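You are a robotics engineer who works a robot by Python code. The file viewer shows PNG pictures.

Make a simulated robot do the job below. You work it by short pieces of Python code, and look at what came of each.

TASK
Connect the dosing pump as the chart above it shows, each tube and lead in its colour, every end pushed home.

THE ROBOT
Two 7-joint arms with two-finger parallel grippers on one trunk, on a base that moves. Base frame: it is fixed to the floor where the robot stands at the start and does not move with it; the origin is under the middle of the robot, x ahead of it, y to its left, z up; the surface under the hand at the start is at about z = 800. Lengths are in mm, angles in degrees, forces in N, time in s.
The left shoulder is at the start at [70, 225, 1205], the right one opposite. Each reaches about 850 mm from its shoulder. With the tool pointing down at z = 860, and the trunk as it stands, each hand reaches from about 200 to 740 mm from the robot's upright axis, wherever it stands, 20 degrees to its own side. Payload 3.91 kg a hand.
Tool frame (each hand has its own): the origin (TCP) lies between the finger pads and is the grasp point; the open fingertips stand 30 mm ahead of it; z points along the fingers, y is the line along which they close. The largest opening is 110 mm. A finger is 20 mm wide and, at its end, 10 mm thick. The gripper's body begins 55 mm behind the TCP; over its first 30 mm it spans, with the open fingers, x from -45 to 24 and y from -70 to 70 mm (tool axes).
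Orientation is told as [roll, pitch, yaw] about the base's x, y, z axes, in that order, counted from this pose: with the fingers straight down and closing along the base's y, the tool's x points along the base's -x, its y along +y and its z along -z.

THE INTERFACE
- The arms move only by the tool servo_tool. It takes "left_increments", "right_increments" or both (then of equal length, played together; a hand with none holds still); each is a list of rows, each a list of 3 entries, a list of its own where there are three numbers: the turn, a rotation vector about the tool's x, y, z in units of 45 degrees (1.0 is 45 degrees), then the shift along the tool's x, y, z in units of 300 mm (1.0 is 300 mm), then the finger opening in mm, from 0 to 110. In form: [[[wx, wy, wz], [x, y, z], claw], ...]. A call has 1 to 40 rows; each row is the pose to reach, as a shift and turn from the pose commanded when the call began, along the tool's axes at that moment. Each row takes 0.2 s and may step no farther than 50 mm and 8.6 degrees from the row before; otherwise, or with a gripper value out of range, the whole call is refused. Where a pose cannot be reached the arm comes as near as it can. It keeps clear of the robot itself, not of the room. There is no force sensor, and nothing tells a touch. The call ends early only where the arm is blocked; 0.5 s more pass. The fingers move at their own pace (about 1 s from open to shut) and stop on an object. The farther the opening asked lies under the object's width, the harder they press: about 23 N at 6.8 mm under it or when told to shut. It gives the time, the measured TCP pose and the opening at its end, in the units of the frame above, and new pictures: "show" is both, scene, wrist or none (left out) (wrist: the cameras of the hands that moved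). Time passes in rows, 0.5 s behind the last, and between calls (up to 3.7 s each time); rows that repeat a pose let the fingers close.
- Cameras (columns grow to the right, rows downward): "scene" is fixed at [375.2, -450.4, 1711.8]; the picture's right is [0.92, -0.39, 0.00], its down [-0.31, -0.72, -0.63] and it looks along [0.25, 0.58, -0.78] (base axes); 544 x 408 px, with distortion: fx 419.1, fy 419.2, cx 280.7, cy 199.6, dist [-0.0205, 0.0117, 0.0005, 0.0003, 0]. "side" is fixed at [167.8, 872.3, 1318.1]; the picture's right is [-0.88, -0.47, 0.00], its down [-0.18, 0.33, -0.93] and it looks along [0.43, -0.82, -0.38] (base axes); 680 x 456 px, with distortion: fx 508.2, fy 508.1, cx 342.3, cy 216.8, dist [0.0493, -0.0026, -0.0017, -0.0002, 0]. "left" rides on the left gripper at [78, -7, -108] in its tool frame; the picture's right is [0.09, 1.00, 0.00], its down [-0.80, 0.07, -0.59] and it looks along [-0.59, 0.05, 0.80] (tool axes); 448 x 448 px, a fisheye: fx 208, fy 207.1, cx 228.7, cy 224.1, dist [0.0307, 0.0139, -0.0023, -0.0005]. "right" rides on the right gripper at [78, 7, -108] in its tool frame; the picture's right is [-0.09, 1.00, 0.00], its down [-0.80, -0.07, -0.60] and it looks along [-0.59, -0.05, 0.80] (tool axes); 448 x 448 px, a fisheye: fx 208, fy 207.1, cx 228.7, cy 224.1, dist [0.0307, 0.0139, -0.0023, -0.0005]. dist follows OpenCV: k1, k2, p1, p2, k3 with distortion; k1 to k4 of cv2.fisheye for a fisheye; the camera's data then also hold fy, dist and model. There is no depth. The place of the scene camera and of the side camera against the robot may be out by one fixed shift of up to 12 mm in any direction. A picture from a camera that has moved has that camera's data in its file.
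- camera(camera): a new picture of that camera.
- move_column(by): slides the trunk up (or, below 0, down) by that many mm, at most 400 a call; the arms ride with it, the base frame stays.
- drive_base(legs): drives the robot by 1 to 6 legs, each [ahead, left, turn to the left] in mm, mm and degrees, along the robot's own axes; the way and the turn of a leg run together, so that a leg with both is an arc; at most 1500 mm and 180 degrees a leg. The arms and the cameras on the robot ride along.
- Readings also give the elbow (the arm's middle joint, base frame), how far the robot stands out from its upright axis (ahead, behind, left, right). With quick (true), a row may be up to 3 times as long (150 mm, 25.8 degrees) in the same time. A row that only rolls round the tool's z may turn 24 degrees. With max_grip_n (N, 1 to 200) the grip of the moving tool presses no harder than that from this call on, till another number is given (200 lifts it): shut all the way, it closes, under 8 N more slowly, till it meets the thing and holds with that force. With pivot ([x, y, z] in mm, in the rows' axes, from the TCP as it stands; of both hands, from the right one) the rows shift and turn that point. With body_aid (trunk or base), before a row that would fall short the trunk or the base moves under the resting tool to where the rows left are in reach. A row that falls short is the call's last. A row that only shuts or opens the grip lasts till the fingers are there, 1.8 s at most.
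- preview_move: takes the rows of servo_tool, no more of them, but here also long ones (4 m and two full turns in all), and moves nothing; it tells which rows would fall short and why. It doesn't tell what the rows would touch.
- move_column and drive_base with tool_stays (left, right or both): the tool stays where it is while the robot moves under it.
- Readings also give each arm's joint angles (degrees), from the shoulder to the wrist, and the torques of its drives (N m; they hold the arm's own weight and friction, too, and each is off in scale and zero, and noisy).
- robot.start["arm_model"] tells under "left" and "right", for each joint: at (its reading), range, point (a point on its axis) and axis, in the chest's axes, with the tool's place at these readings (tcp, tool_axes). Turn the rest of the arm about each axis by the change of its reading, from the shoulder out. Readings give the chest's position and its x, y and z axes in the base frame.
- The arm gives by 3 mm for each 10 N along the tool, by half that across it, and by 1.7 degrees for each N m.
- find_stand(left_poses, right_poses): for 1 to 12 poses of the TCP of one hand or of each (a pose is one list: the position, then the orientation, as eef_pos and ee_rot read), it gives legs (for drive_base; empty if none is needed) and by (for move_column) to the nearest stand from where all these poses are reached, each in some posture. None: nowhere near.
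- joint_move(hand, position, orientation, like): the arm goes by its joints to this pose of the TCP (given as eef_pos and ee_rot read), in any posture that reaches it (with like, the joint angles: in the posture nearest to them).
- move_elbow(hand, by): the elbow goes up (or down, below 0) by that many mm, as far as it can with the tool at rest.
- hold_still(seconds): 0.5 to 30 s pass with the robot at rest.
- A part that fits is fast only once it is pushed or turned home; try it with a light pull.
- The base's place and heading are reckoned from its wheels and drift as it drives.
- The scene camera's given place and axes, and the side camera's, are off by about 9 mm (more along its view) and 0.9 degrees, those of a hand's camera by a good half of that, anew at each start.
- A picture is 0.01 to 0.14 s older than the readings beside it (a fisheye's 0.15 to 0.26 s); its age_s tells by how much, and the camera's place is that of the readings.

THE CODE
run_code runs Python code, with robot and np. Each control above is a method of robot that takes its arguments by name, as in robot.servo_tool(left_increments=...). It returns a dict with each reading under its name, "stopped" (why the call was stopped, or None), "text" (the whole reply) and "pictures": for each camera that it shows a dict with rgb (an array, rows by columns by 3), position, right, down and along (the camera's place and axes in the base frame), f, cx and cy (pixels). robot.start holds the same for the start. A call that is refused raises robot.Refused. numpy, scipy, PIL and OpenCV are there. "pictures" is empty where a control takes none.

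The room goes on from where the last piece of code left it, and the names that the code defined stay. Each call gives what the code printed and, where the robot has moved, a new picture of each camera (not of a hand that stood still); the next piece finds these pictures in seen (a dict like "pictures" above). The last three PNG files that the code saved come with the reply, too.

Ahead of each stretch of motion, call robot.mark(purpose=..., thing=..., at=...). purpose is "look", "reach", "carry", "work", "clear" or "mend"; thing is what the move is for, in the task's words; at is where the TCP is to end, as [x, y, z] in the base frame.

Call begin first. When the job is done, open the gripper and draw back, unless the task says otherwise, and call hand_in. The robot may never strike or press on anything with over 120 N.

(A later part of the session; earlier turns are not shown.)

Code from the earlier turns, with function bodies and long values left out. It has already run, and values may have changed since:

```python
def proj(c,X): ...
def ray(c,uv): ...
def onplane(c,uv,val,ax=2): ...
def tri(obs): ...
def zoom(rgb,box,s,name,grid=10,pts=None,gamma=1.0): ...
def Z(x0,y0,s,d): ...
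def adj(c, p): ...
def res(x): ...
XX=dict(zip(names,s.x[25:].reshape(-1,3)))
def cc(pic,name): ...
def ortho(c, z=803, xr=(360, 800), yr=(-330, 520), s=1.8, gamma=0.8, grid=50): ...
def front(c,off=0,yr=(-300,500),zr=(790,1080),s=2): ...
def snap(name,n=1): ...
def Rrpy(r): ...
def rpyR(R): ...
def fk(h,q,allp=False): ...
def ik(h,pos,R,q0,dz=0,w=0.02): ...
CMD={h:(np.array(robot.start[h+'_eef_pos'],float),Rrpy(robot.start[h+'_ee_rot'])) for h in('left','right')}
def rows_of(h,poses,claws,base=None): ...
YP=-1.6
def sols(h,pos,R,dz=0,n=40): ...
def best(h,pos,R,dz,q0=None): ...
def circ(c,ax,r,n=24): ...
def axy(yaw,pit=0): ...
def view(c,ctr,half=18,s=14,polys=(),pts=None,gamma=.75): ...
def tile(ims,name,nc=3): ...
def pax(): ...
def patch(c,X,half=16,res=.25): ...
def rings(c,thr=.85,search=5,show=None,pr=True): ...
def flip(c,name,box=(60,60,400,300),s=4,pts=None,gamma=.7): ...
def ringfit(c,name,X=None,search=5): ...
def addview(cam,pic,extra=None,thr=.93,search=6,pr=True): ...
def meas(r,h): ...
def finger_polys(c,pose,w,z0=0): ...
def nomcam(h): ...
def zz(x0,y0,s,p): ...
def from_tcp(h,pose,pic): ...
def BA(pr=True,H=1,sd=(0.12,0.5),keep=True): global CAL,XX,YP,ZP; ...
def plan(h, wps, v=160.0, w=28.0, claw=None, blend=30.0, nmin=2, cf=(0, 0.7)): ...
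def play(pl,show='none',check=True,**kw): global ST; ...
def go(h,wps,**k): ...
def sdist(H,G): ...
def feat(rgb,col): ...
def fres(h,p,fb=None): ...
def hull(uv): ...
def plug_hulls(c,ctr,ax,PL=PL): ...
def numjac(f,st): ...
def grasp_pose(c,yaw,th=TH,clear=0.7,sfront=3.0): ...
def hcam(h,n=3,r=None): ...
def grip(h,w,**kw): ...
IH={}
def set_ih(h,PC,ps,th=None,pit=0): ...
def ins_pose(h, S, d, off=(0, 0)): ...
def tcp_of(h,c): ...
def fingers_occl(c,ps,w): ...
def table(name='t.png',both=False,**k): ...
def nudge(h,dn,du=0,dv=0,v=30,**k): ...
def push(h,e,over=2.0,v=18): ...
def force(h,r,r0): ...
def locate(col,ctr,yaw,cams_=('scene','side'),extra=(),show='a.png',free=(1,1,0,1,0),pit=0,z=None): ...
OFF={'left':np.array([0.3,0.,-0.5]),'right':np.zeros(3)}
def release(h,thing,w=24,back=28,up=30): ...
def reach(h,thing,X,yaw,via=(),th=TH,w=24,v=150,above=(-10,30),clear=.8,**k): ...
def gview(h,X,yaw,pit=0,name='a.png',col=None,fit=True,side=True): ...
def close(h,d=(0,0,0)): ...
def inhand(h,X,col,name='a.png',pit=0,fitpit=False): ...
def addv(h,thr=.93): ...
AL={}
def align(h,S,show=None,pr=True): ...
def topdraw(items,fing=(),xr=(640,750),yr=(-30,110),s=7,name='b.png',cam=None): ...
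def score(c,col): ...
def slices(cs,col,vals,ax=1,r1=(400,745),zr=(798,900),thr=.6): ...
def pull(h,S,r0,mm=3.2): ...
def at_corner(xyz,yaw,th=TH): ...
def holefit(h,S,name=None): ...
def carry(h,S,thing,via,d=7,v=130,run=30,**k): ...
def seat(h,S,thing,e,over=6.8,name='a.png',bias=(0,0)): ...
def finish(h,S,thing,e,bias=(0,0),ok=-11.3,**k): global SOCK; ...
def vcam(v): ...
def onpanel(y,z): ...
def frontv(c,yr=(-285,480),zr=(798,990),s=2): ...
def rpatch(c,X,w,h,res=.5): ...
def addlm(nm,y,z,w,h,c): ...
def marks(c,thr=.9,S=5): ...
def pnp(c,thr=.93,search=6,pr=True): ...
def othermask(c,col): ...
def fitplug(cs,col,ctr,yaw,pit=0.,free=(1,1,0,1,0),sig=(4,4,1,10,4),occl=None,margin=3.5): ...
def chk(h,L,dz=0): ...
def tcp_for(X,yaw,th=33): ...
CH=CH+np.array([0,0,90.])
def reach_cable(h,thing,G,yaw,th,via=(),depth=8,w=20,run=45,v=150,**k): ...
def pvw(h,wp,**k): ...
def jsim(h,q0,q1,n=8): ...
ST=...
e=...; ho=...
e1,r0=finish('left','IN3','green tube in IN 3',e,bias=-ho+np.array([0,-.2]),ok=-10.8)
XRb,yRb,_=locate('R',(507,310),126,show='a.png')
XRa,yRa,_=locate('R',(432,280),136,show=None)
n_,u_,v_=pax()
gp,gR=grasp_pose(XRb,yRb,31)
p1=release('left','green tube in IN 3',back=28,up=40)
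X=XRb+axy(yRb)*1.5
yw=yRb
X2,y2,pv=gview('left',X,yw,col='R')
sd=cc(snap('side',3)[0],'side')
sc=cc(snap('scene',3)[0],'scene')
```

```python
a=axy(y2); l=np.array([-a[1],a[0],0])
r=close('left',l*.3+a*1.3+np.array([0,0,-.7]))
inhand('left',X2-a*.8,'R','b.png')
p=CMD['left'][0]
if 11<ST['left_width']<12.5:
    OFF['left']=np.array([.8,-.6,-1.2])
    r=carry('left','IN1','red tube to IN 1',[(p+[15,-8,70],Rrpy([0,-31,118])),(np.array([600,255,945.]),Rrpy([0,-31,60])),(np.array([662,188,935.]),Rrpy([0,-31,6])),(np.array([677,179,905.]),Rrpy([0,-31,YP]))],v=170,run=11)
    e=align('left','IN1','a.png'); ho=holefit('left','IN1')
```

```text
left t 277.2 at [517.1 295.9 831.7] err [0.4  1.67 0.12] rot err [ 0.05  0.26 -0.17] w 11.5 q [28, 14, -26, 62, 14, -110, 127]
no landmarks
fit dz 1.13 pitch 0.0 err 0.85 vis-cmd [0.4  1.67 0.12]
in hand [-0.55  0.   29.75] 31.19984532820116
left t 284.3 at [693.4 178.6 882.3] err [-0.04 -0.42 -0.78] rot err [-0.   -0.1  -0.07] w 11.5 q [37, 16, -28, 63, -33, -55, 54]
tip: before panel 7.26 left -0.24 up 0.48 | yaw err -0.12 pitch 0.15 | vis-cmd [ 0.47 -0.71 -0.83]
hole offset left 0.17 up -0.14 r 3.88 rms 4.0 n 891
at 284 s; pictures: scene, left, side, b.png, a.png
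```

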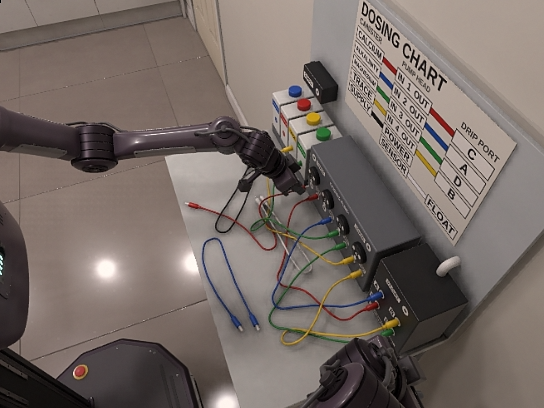

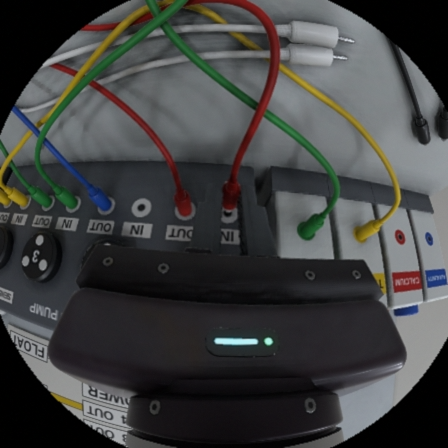

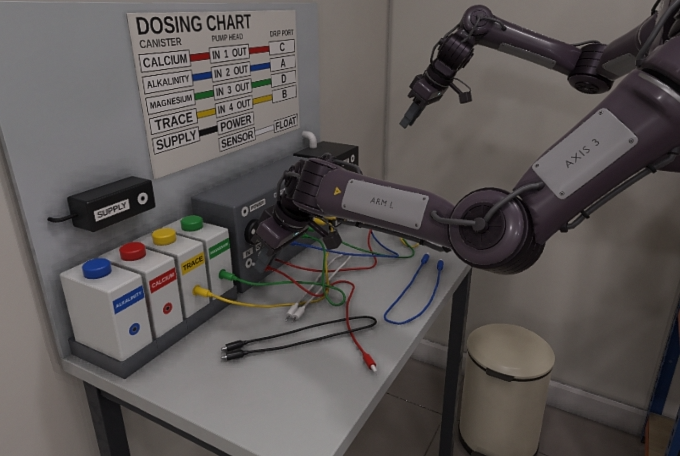

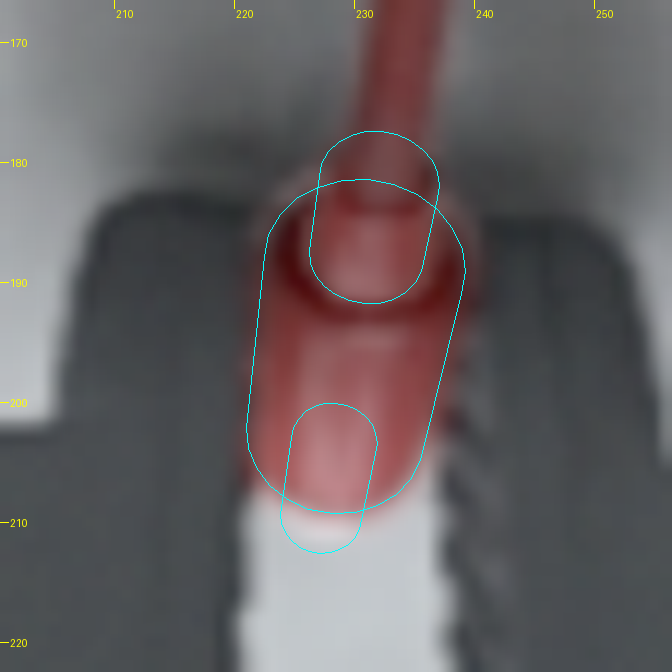

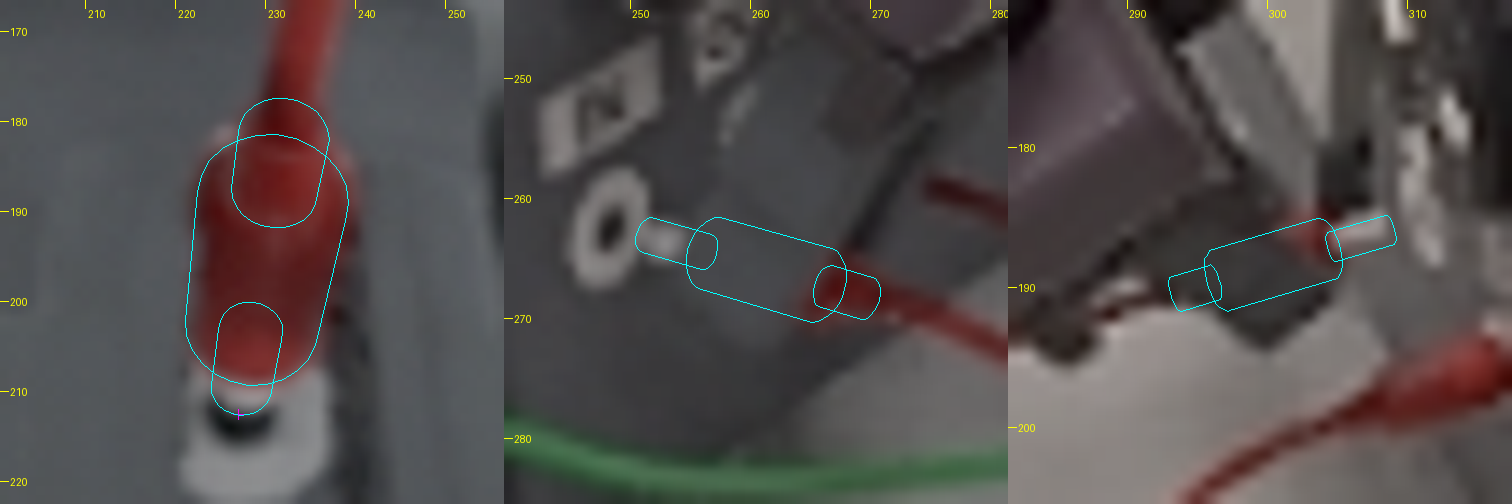

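```python
e1,r0=finish('left','IN1','red tube in IN 1',e+np.array([.5,0,0]),bias=-ho)
print(e1)
table('t.png',xr=(380,780),both=True,s=1.5)
```

```text
left t 286.3 at [713.8 178.2 883.5] err [-6.2  -0.38  1.04] rot err [ 0.11  0.7  -0.32] w 11.5 q [43, 14, -28, 53, -31, -53, 50]
tip: before panel -13.31 left -0.03 up -0.66 | yaw err -0.29 pitch -0.67 | vis-cmd [-5.16 -0.65 -0.78]
push force [14.09  0.33 -2.07]
left t 287.2 at [713.4 178.2 883. ] err [ 2.22 -0.66  0.54] rot err [-0.09 -0.1  -0.12] w 11.5 q [41, 14, -28, 56, -31, -53, 51]
tip: before panel -13.38 left -0.03 up -0.59 | yaw err -0.16 pitch 0.01 | vis-cmd [ 3.43 -0.97 -1.18]
pulled by 8.8, give 3.0, force [-2.71  0.87  0.25] moved out -0.07
[-13.31  -0.03  -0.66]
at 287 s; pictures: scene, left, side, a.png, t.png
```

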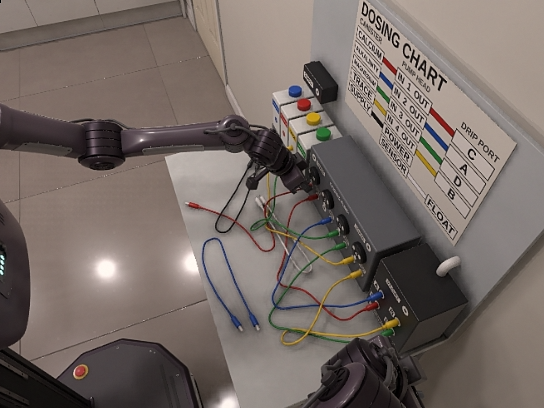

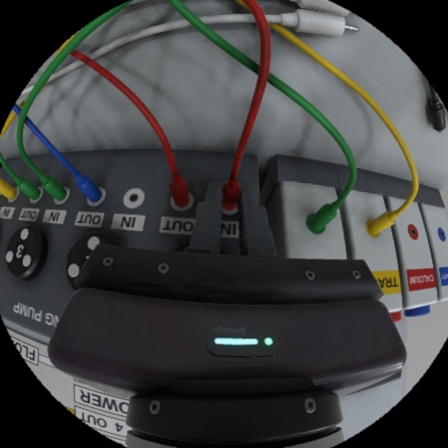

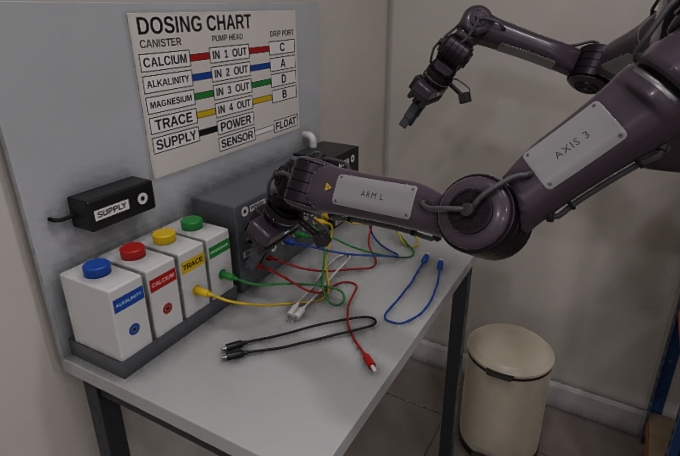

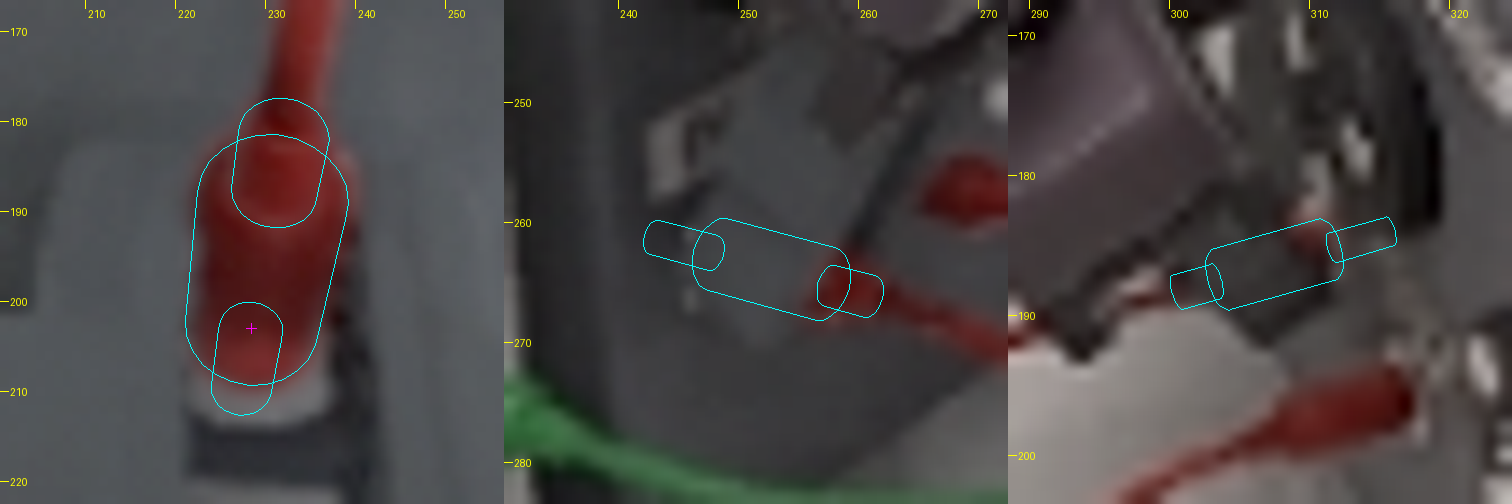

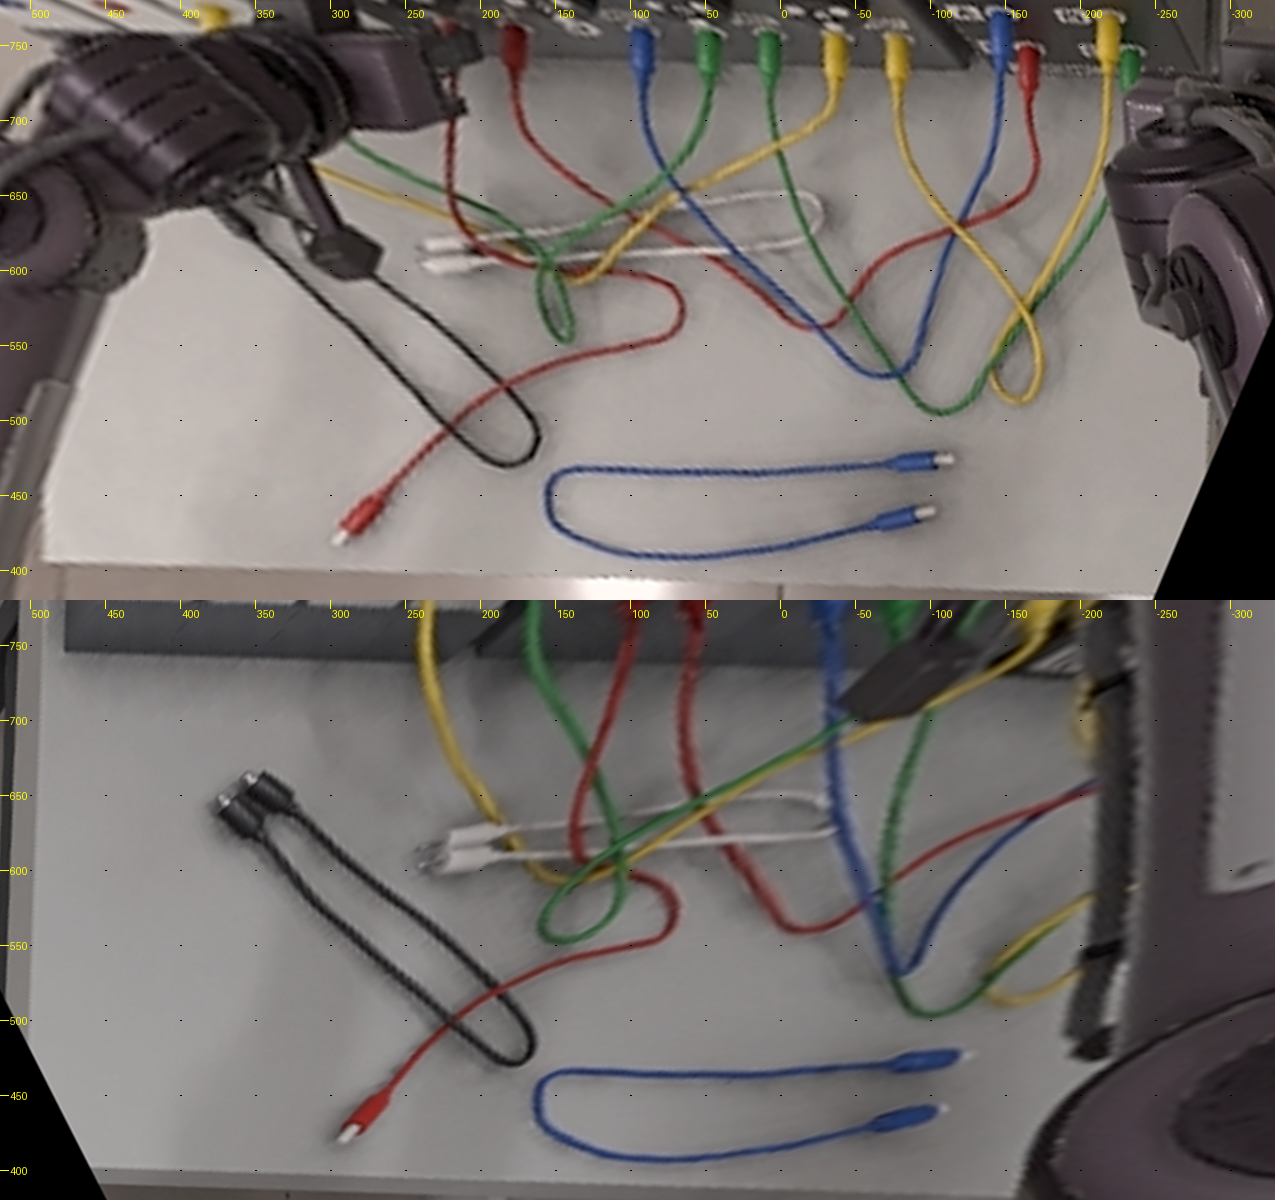

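```python
XRa,yRa,_=locate('R',(438,277),137,show='a.png')
n_,u_,v_=pax(); p1=CMD['left'][0]-n_*28+v_*40
for th in(31,29):
    gp,gR=grasp_pose(XRa,yRa,th)
    wp=[(p1,None),(np.array([590,220,950.]),Rrpy([0,-th,55])),(gp-axy(yRa)*10+[0,0,40],gR),(gp,gR)]
    po,cl=plan('left',wp,v=170,blend=25); print(len(po),robot.preview_move(left_increments=rows_of('left',po,cl))['text'])
    for dz in (30,50,70,90,110):
        S_=sols('left',gp,gR,dz,n=30); S_=[a for a in S_ if a[1][6]>0 and a[1][0]<60]
        print(th,dz,[(int(a[0]),np.round(a[1]).astype(int).tolist()) for a in S_[:2]],'CAL',int(best('left',(725,380,895),Rrpy([0,-th,YP]),dz)[0]))
```

```text
plug [438.27 276.89 805.41] yaw 135.9 pitch 0.0 err 0.66
37 left hand would fall short: row 26, 27, 28, 29, 30, 31, 32, 33, 34, 35, 36, 37 (row 26: joint 6 at its end (1 is at the shoulder); short by 9.0 mm and 5.0 degrees; another posture of the arm reaches the last pose; with body_aid the robot looks for a place from which the rows are in reach)
31 30 [(2, [19, 15, -29, 71, 24, -112, 130]), (2, [17, 7, -7, 70, -31, -113, 170])] CAL 30
31 50 [(6, [17, 12, -22, 68, 8, -108, 142]), (6, [20, 13, -31, 65, 31, -109, 125])] CAL 23
31 70 [(10, [18, 11, -22, 63, 6, -105, 144]), (10, [18, 11, -24, 63, 11, -105, 140])] CAL 14
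31 90 [(16, [27, 4, -33, 43, 62, -99, 97]), (14, [24, 7, -33, 49, 50, -100, 108])] CAL -1
31 110 [(23, [28, 1, -27, 37, 57, -91, 99]), (23, [28, 0, -27, 36, 59, -91, 97])] CAL -1
37 left hand would fall short: row 26, 27, 28, 29, 30, 31, 32, 33, 34, 35 (row 26: joint 6 at its end (1 is at the shoulder); short by 4.0 mm and 3.0 degrees; another posture of the arm reaches the last pose; with body_aid the robot looks for a place from which the rows are in reach)
29 30 [(4, [15, 12, -19, 74, 3, -110, 145]), (4, [15, 12, -19, 74, 3, -110, 145])] CAL 26
29 50 [(7, [16, 11, -19, 70, 3, -107, 145]), (7, [16, 10, -14, 70, -12, -107, 157])] CAL 19
29 70 [(11, [16, 10, -18, 66, -4, -104, 151]), (11, [17, 11, -21, 66, 6, -104, 143])] CAL 10
29 90 [(15, [24, 7, -32, 50, 55, -99, 103]), (8, [18, 9, -15, 60, -19, -100, 164])] CAL -1
29 110 [(23, [26, 1, -25, 39, 60, -90, 96]), (22, [24, 3, -27, 44, 53, -93, 103])] CAL -1
at 287 s; pictures: scene, side, a.png
```

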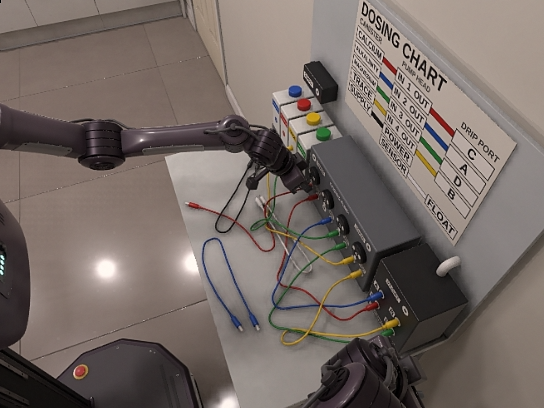

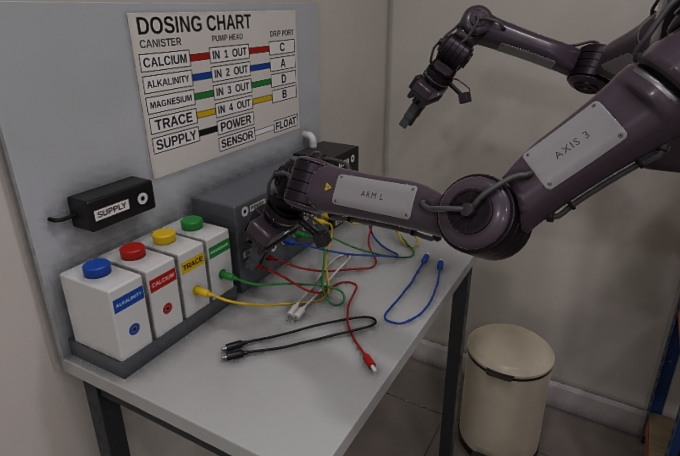

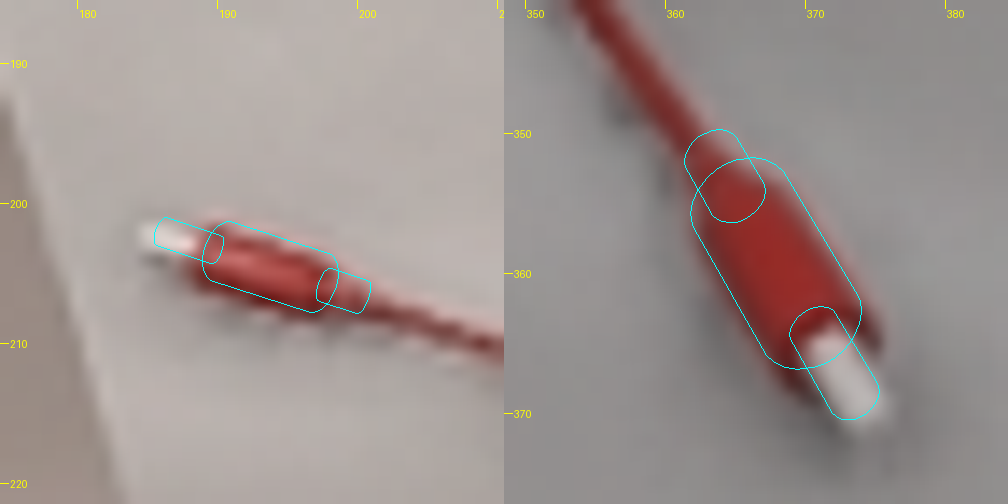

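```python
p1=release('left','red tube in IN 1',back=24,up=22)
r=go('left',[(p1,None)],v=80)
def column(by,**k):
    global ST,CH
    r=robot.move_column(by=by,**k); ST=r; CH=CH+np.array([0,0,by])
    for h in('left','right'):
        if k.get('tool_stays') not in(h,'both'): CMD[h]=(CMD[h][0]+[0,0,by],CMD[h][1])
        print(h,meas(r,h)[0]-CMD[h][0])
    return r
X=XRa+axy(yRa)*3; yw=yRa
robot.mark(purpose='reach',thing='red tube, end for CALCIUM',at=[float(a) for a in grasp_pose(X,yw,30)[0]])
column(55)
gp,gR=grasp_pose(X,yw,30)
wp=[(np.array([570,225,935.]),Rrpy([0,-27,62])),(gp-axy(yw)*10+[0,0,28],gR),(gp,gR)]
print(pvw('left',wp,v=170,blend=22))
```

```text
left t 288.1 at [710.9 179.5 882. ] err [-0.28  0.64 -0.46] rot err [-0.09 -0.1  -0.02] w 23.5 q [41, 15, -28, 56, -31, -53, 51]
left t 289.7 at [686.  179.1 904.1] err [-1.19 -0.53 -0.36] rot err [-0.09 -0.1  -0.02] w 23.5 q [37, 17, -26, 67, -37, -58, 57]
left [-1.29  0.37 -1.46]
right [ 0.8 -0.7 -1.3]
every row is in reach
at 291 s; pictures: scene, right, left, side
```

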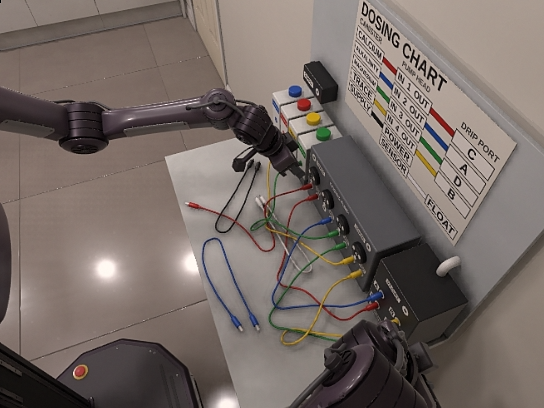

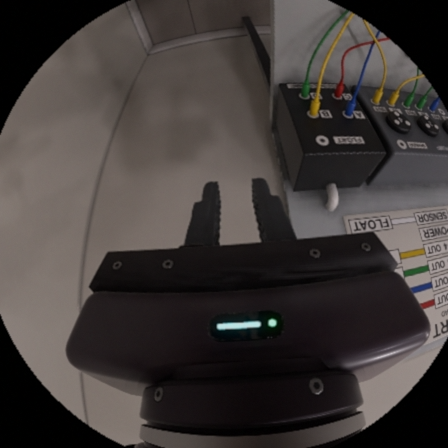

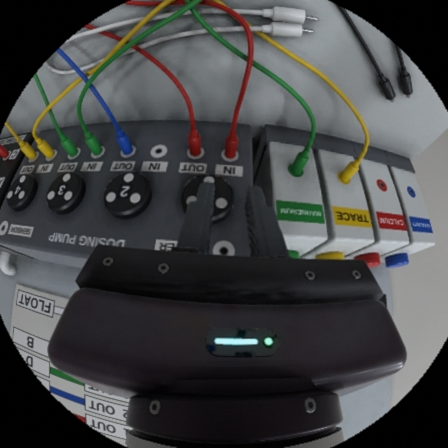

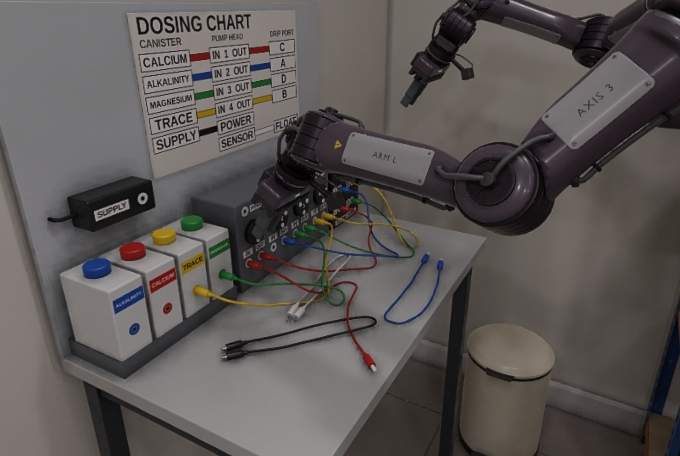

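```python
c,ps,pic=hcam('left',6); c=pnp(c); cl_=c
sc=cc(snap('scene',5)[0],'scene'); sd=cc(snap('side',5)[0],'side')
def depthcheck(L,cs,name=None,s=9,half=22):
    n,u,v=pax(); ims=[]
    for S,col in L:
        X0=XX[S]-n*12
        out=[]
        for c in cs:
            X_,y_,p_,e_=fitplug([c],col,X0,YP,0,free=(1,0,0,0,0),sig=(4,1,1,1,1)); out.append(round(float((X0-X_)@n),2))
        print(S,'out by',out)
        ims.append(view(cs[0],X0,half=half,s=s,polys=plug_hulls(cs[0],X0,n)[::2]))
    if name: tile(ims,name,4)
depthcheck([('TRA','Y'),('MAG','G'),('IN1','R'),('OUT1','R'),('OUT2','B'),('IN3','G'),('OUT3','G'),('IN4','Y')],[c,sc,sd],'a.png')
tile([flip(c,None,(250,0,340,50),10),flip(c,None,(360,55,430,115),10)],'b.png',2)
```

```text
pnp ['ALK', 'CAL', 'IN2', 'lIN1', 'lOUT1', 'lIN2', 'lOUT2', 'lIN3', 'lOUT3', 'lIN4', 'lOUT4', 'lALK', 'lCAL', 'lTRA', 'lMAG', 'lSEN'] res px [[-0.03, 0.01], [-0.03, -0.06], [-0.04, -0.01], [-0.1, -0.03], [0.06, 0.04], [-0.04, 0.18], [0.04, -0.02], [0.07, -0.08], [-0.07, 0.02], [-0.01, 0.04], [0.05, -0.01], [-0.04, 0.05], [0.16, 0.05], [-0.01, -0.01], [0.36, 0.1], [0.04, -0.12]]
TRA out by [-3.36, 17.93, -2.19]
MAG out by [-3.84, -32.09, -2.44]
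IN1 out by [-0.01, 0.72, 0.6]
OUT1 out by [0.22, 0.71, 1.03]
OUT2 out by [0.5, 0.46, 1.03]
IN3 out by [0.49, 0.97, 1.24]
OUT3 out by [0.52, 0.37, 0.88]
IN4 out by [0.82, 0.4, 2.57]
at 291 s; pictures: a.png, b.png
```

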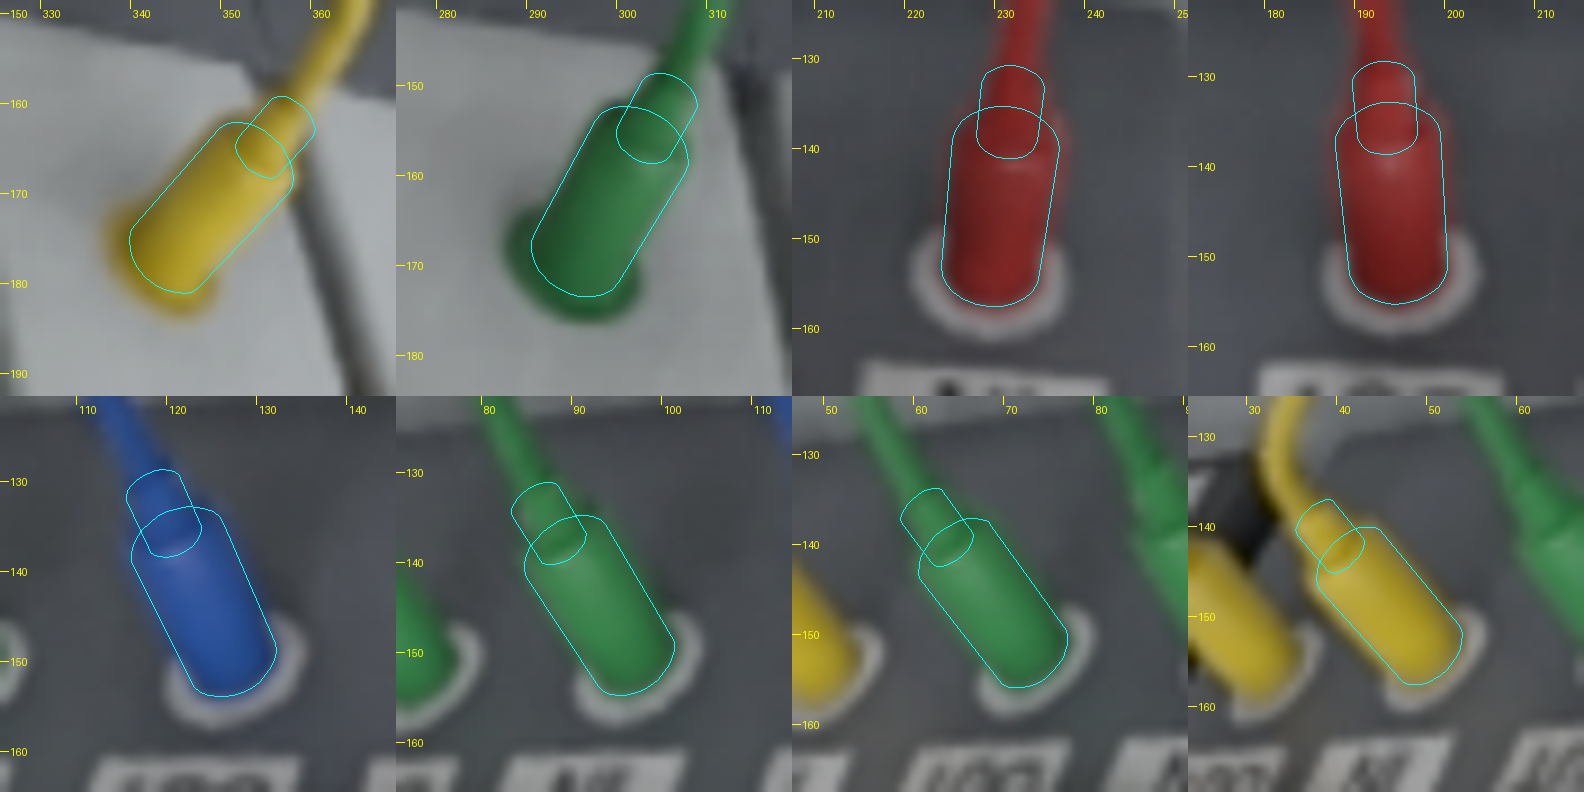

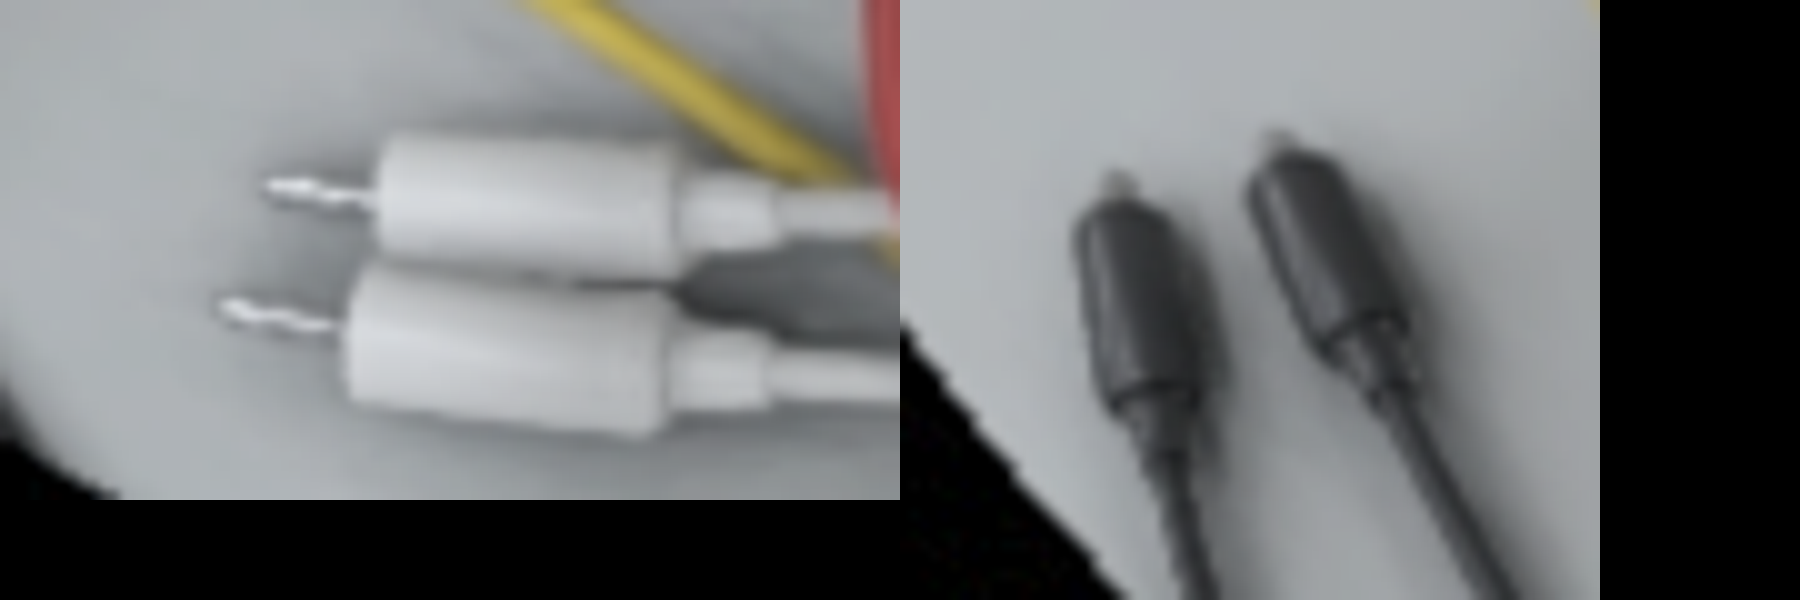

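```python
OFF['left']=np.array([0,.8,-.6])
r=reach('left','red tube, end for CALCIUM',X,yw,via=[(np.array([570,225,935.]),Rrpy([0,-27,62]))],th=30,w=26,v=170,above=(-10,28),clear=1.0)
X2,y2,pv=gview('left',X,yw,col='R')
sd=cc(snap('side',3)[0],'side'); sc=cc(snap('scene',3)[0],'scene')
tile([view(sd,X,half=22,s=16,polys=finger_polys(sd,pv,27)+plug_hulls(sd,X2,axy(y2))),view(sc,X,half=22,s=16,polys=finger_polys(sc,pv,27)+plug_hulls(sc,X2,axy(y2)))],'b.png',2)
```

```text
left t 298.3 at [447.5 266.1 832.1] err [ 0.86 -1.87  0.11] rot err [-0.19  0.05 -0.09] w 26.1 q [18, 14, -29, 68, 27, -108, 127]
no landmarks
vis-cmd [ 0.86 -1.87  0.11] | tip over table 1.70 | plug centre ahead of tip 10.9, left -0.6, yaw diff 2.6 | moved [-0.57 -0.58  0.  ]
at 298 s; pictures: scene, left, side, a.png, b.png
```

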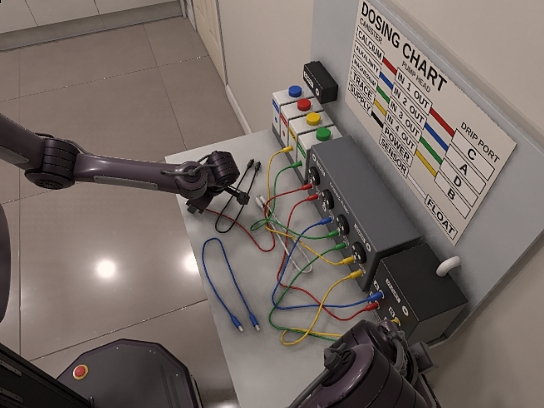

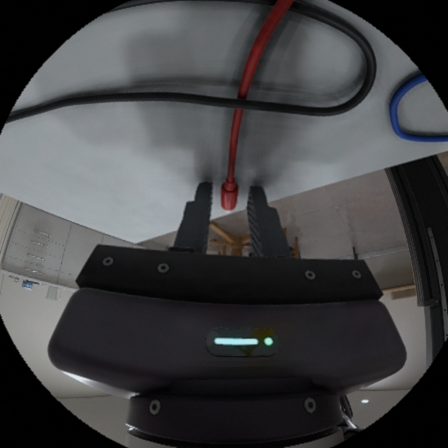

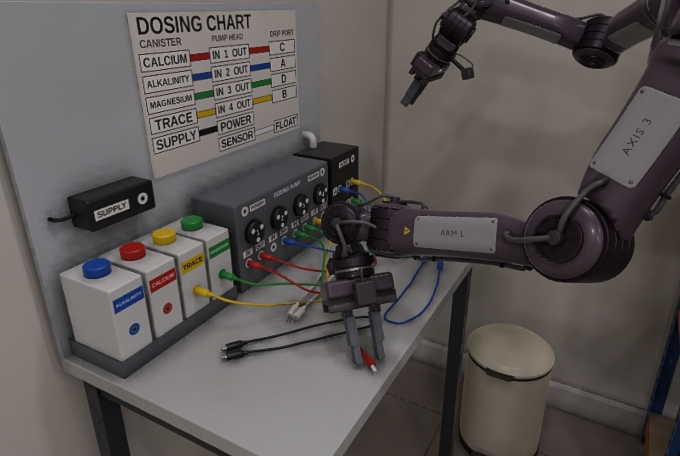

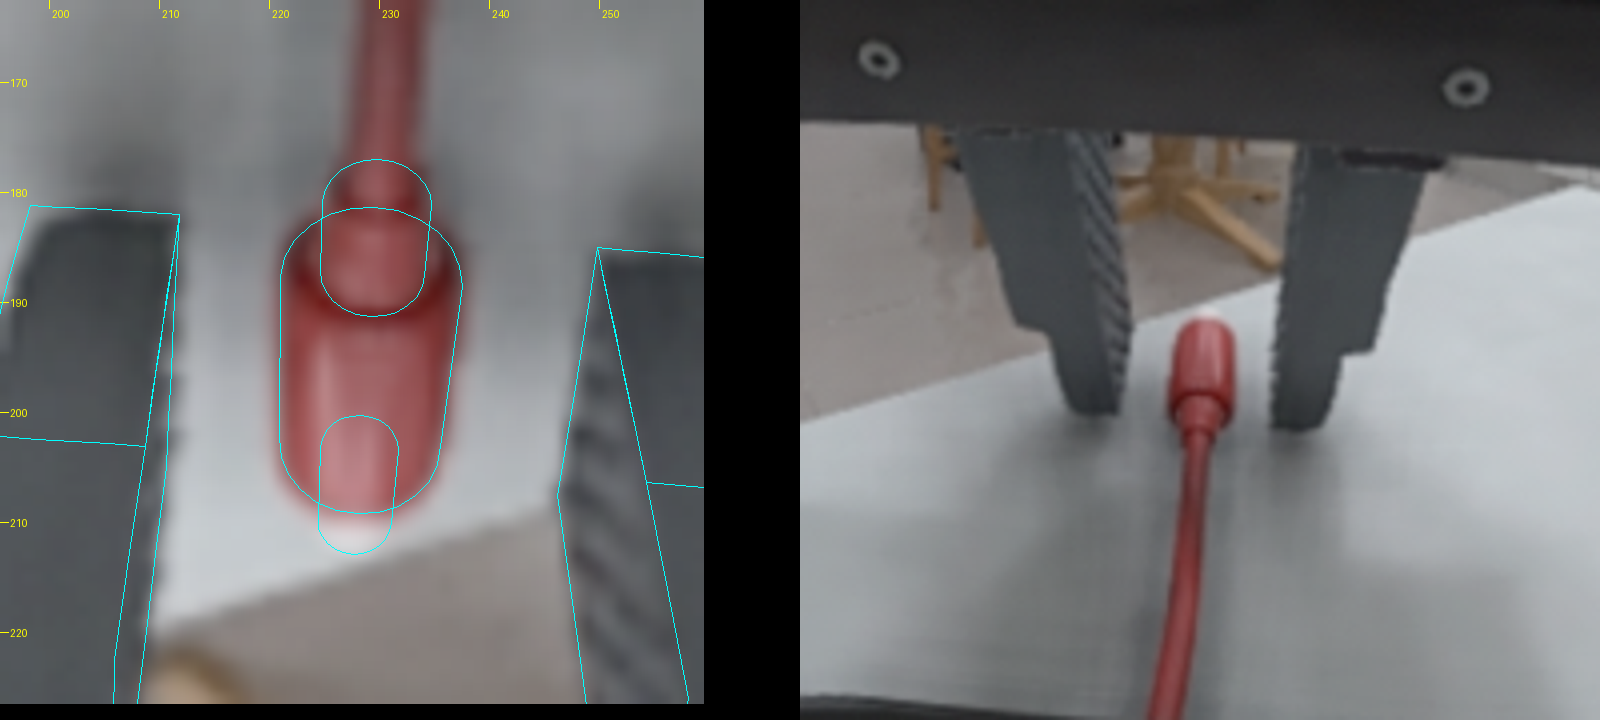

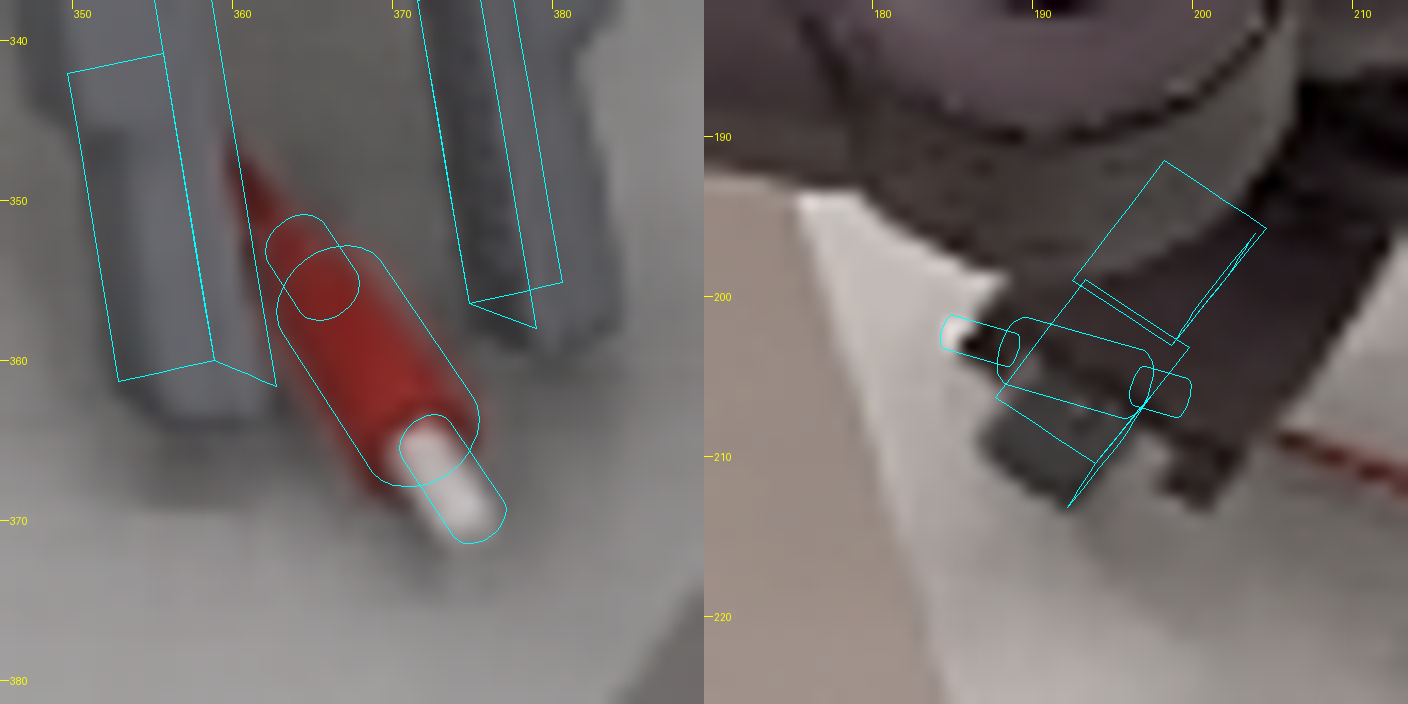

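```python
a=axy(y2); l=np.array([-a[1],a[0],0])
r=close('left',-l*.3+a*1.5+np.array([0,0,-.5]))
inhand('left',X2-a*1.5,'R','b.png')
p=CMD['left'][0]
if 11<ST['left_width']<12.5:
    OFF['left']=np.array([.8,-.6,-.9])
    via=[(np.array([476,305,858.]),Rrpy([0,-30,120])),(np.array([550,362,872.]),Rrpy([0,-30,92])),(np.array([628,384,886.]),Rrpy([0,-30,48]))]
    r=carry('left','CAL','red tube to the CALCIUM canister',via,v=140,run=14)
    e=align('left','CAL','a.png'); ho=holefit('left','CAL')
```

```text
left t 299.0 at [445.4 268.8 831.1] err [-0.32 -0.39 -0.39] rot err [-0.19  0.05 -0.09] w 11.7 q [17, 14, -28, 68, 28, -108, 127]
no landmarks
fit dz 1.47 pitch 0.0 err 0.98 vis-cmd [-0.32 -0.39 -0.39]
in hand [ 1.45  0.   27.11] 29.899849155515415
left t 306.7 at [703.1 380.9 892.8] err [-0.37 -0.26 -1.15] rot err [0.18 0.09 0.03] w 11.7 q [46, 28, -26, 35, -39, -32, 42]
tip: before panel 7.30 left -0.04 up -0.99 | yaw err 0.01 pitch -0.24 | vis-cmd [ 0.6  -0.66 -1.74]
hole offset left -0.33 up -0.48 r 2.91 rms 4.9 n 1025
at 307 s; pictures: scene, left, side, b.png, a.png
```

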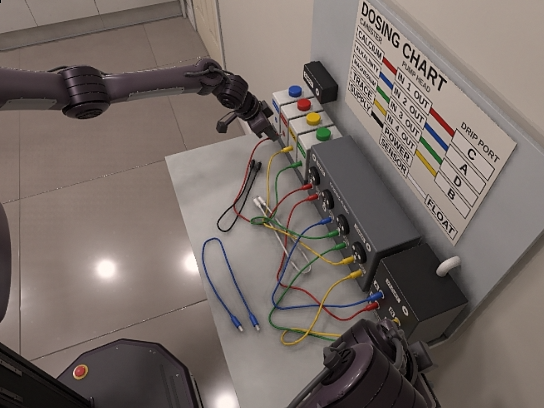

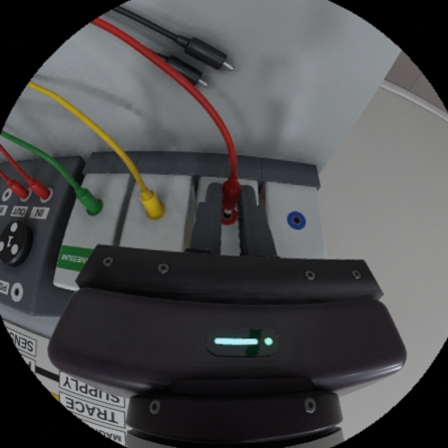

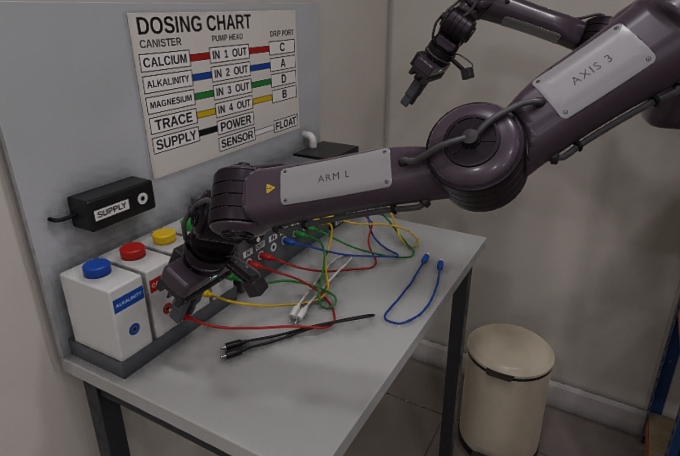

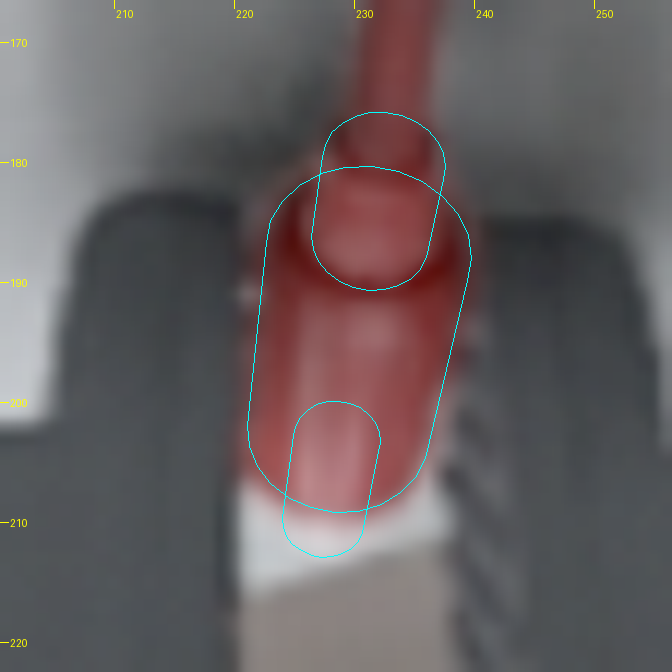

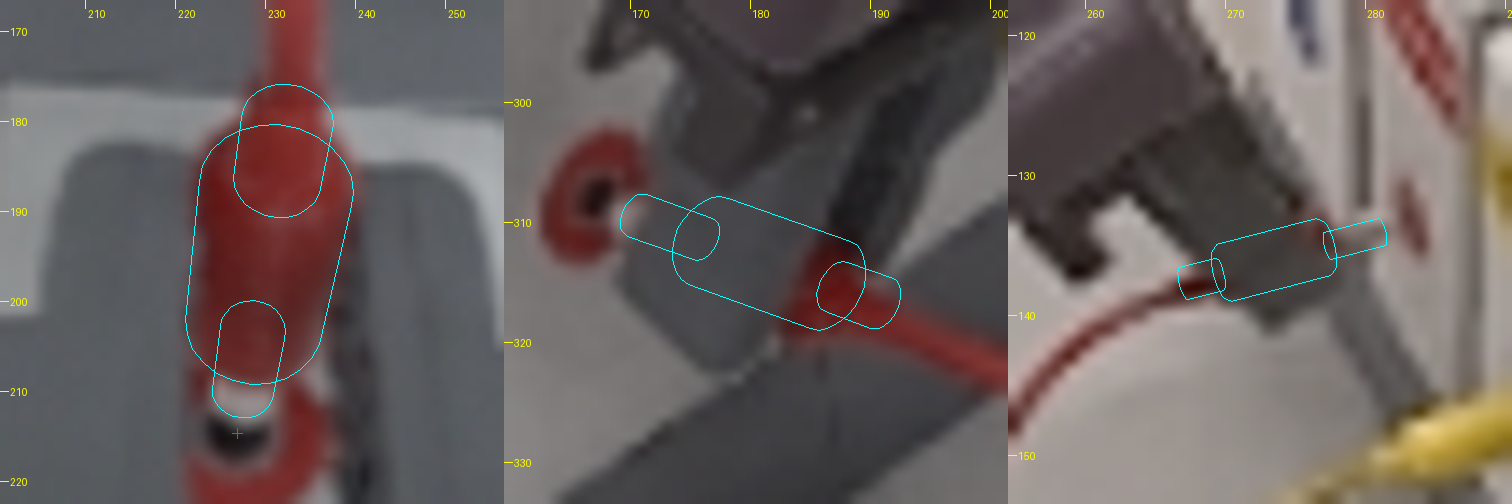

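```python
IH['left'][0]=IH['left'][0]+AL['pv'][1].T@np.array([.9,0,-.55]); e=align('left','CAL')
e1,r0=finish('left','CAL','red tube in the CALCIUM canister',e,bias=-ho*.5)
print(e1)
table('t.png',xr=(380,780),both=True,s=1.5)
```

```text
tip: before panel 6.47 left 0.05 up -1.56 | yaw err 0.02 pitch -0.24 | vis-cmd [ 0.53 -0.6  -1.76]
left t 309.0 at [722.2 381.4 894. ] err [-6.52  1.27 -1.27] rot err [ 0.04  1.3  -0.07] w 11.7 q [60, 19, -24, 8, -33, -28, 28]
tip: before panel -11.79 left -0.18 up -0.58 | yaw err -0.13 pitch -1.29 | vis-cmd [-6.01 -0.29 -1.43]
push force [19.68  2.13 -6.65]
left t 310.0 at [721.7 381.2 893.7] err [ 2.73  0.75 -1.57] rot err [0.1  0.4  0.08] w 11.7 q [52, 24, -24, 24, -36, -31, 35]
tip: before panel -11.73 left -0.18 up -0.43 | yaw err 0.03 pitch -0.40 | vis-cmd [ 3.28 -0.72 -1.85]
pulled by 9.7, give 2.8, force [-0.59 -1.25  1.21] moved out 0.05
[-11.79  -0.18  -0.58]
at 310 s; pictures: scene, left, side, a.png, t.png
```

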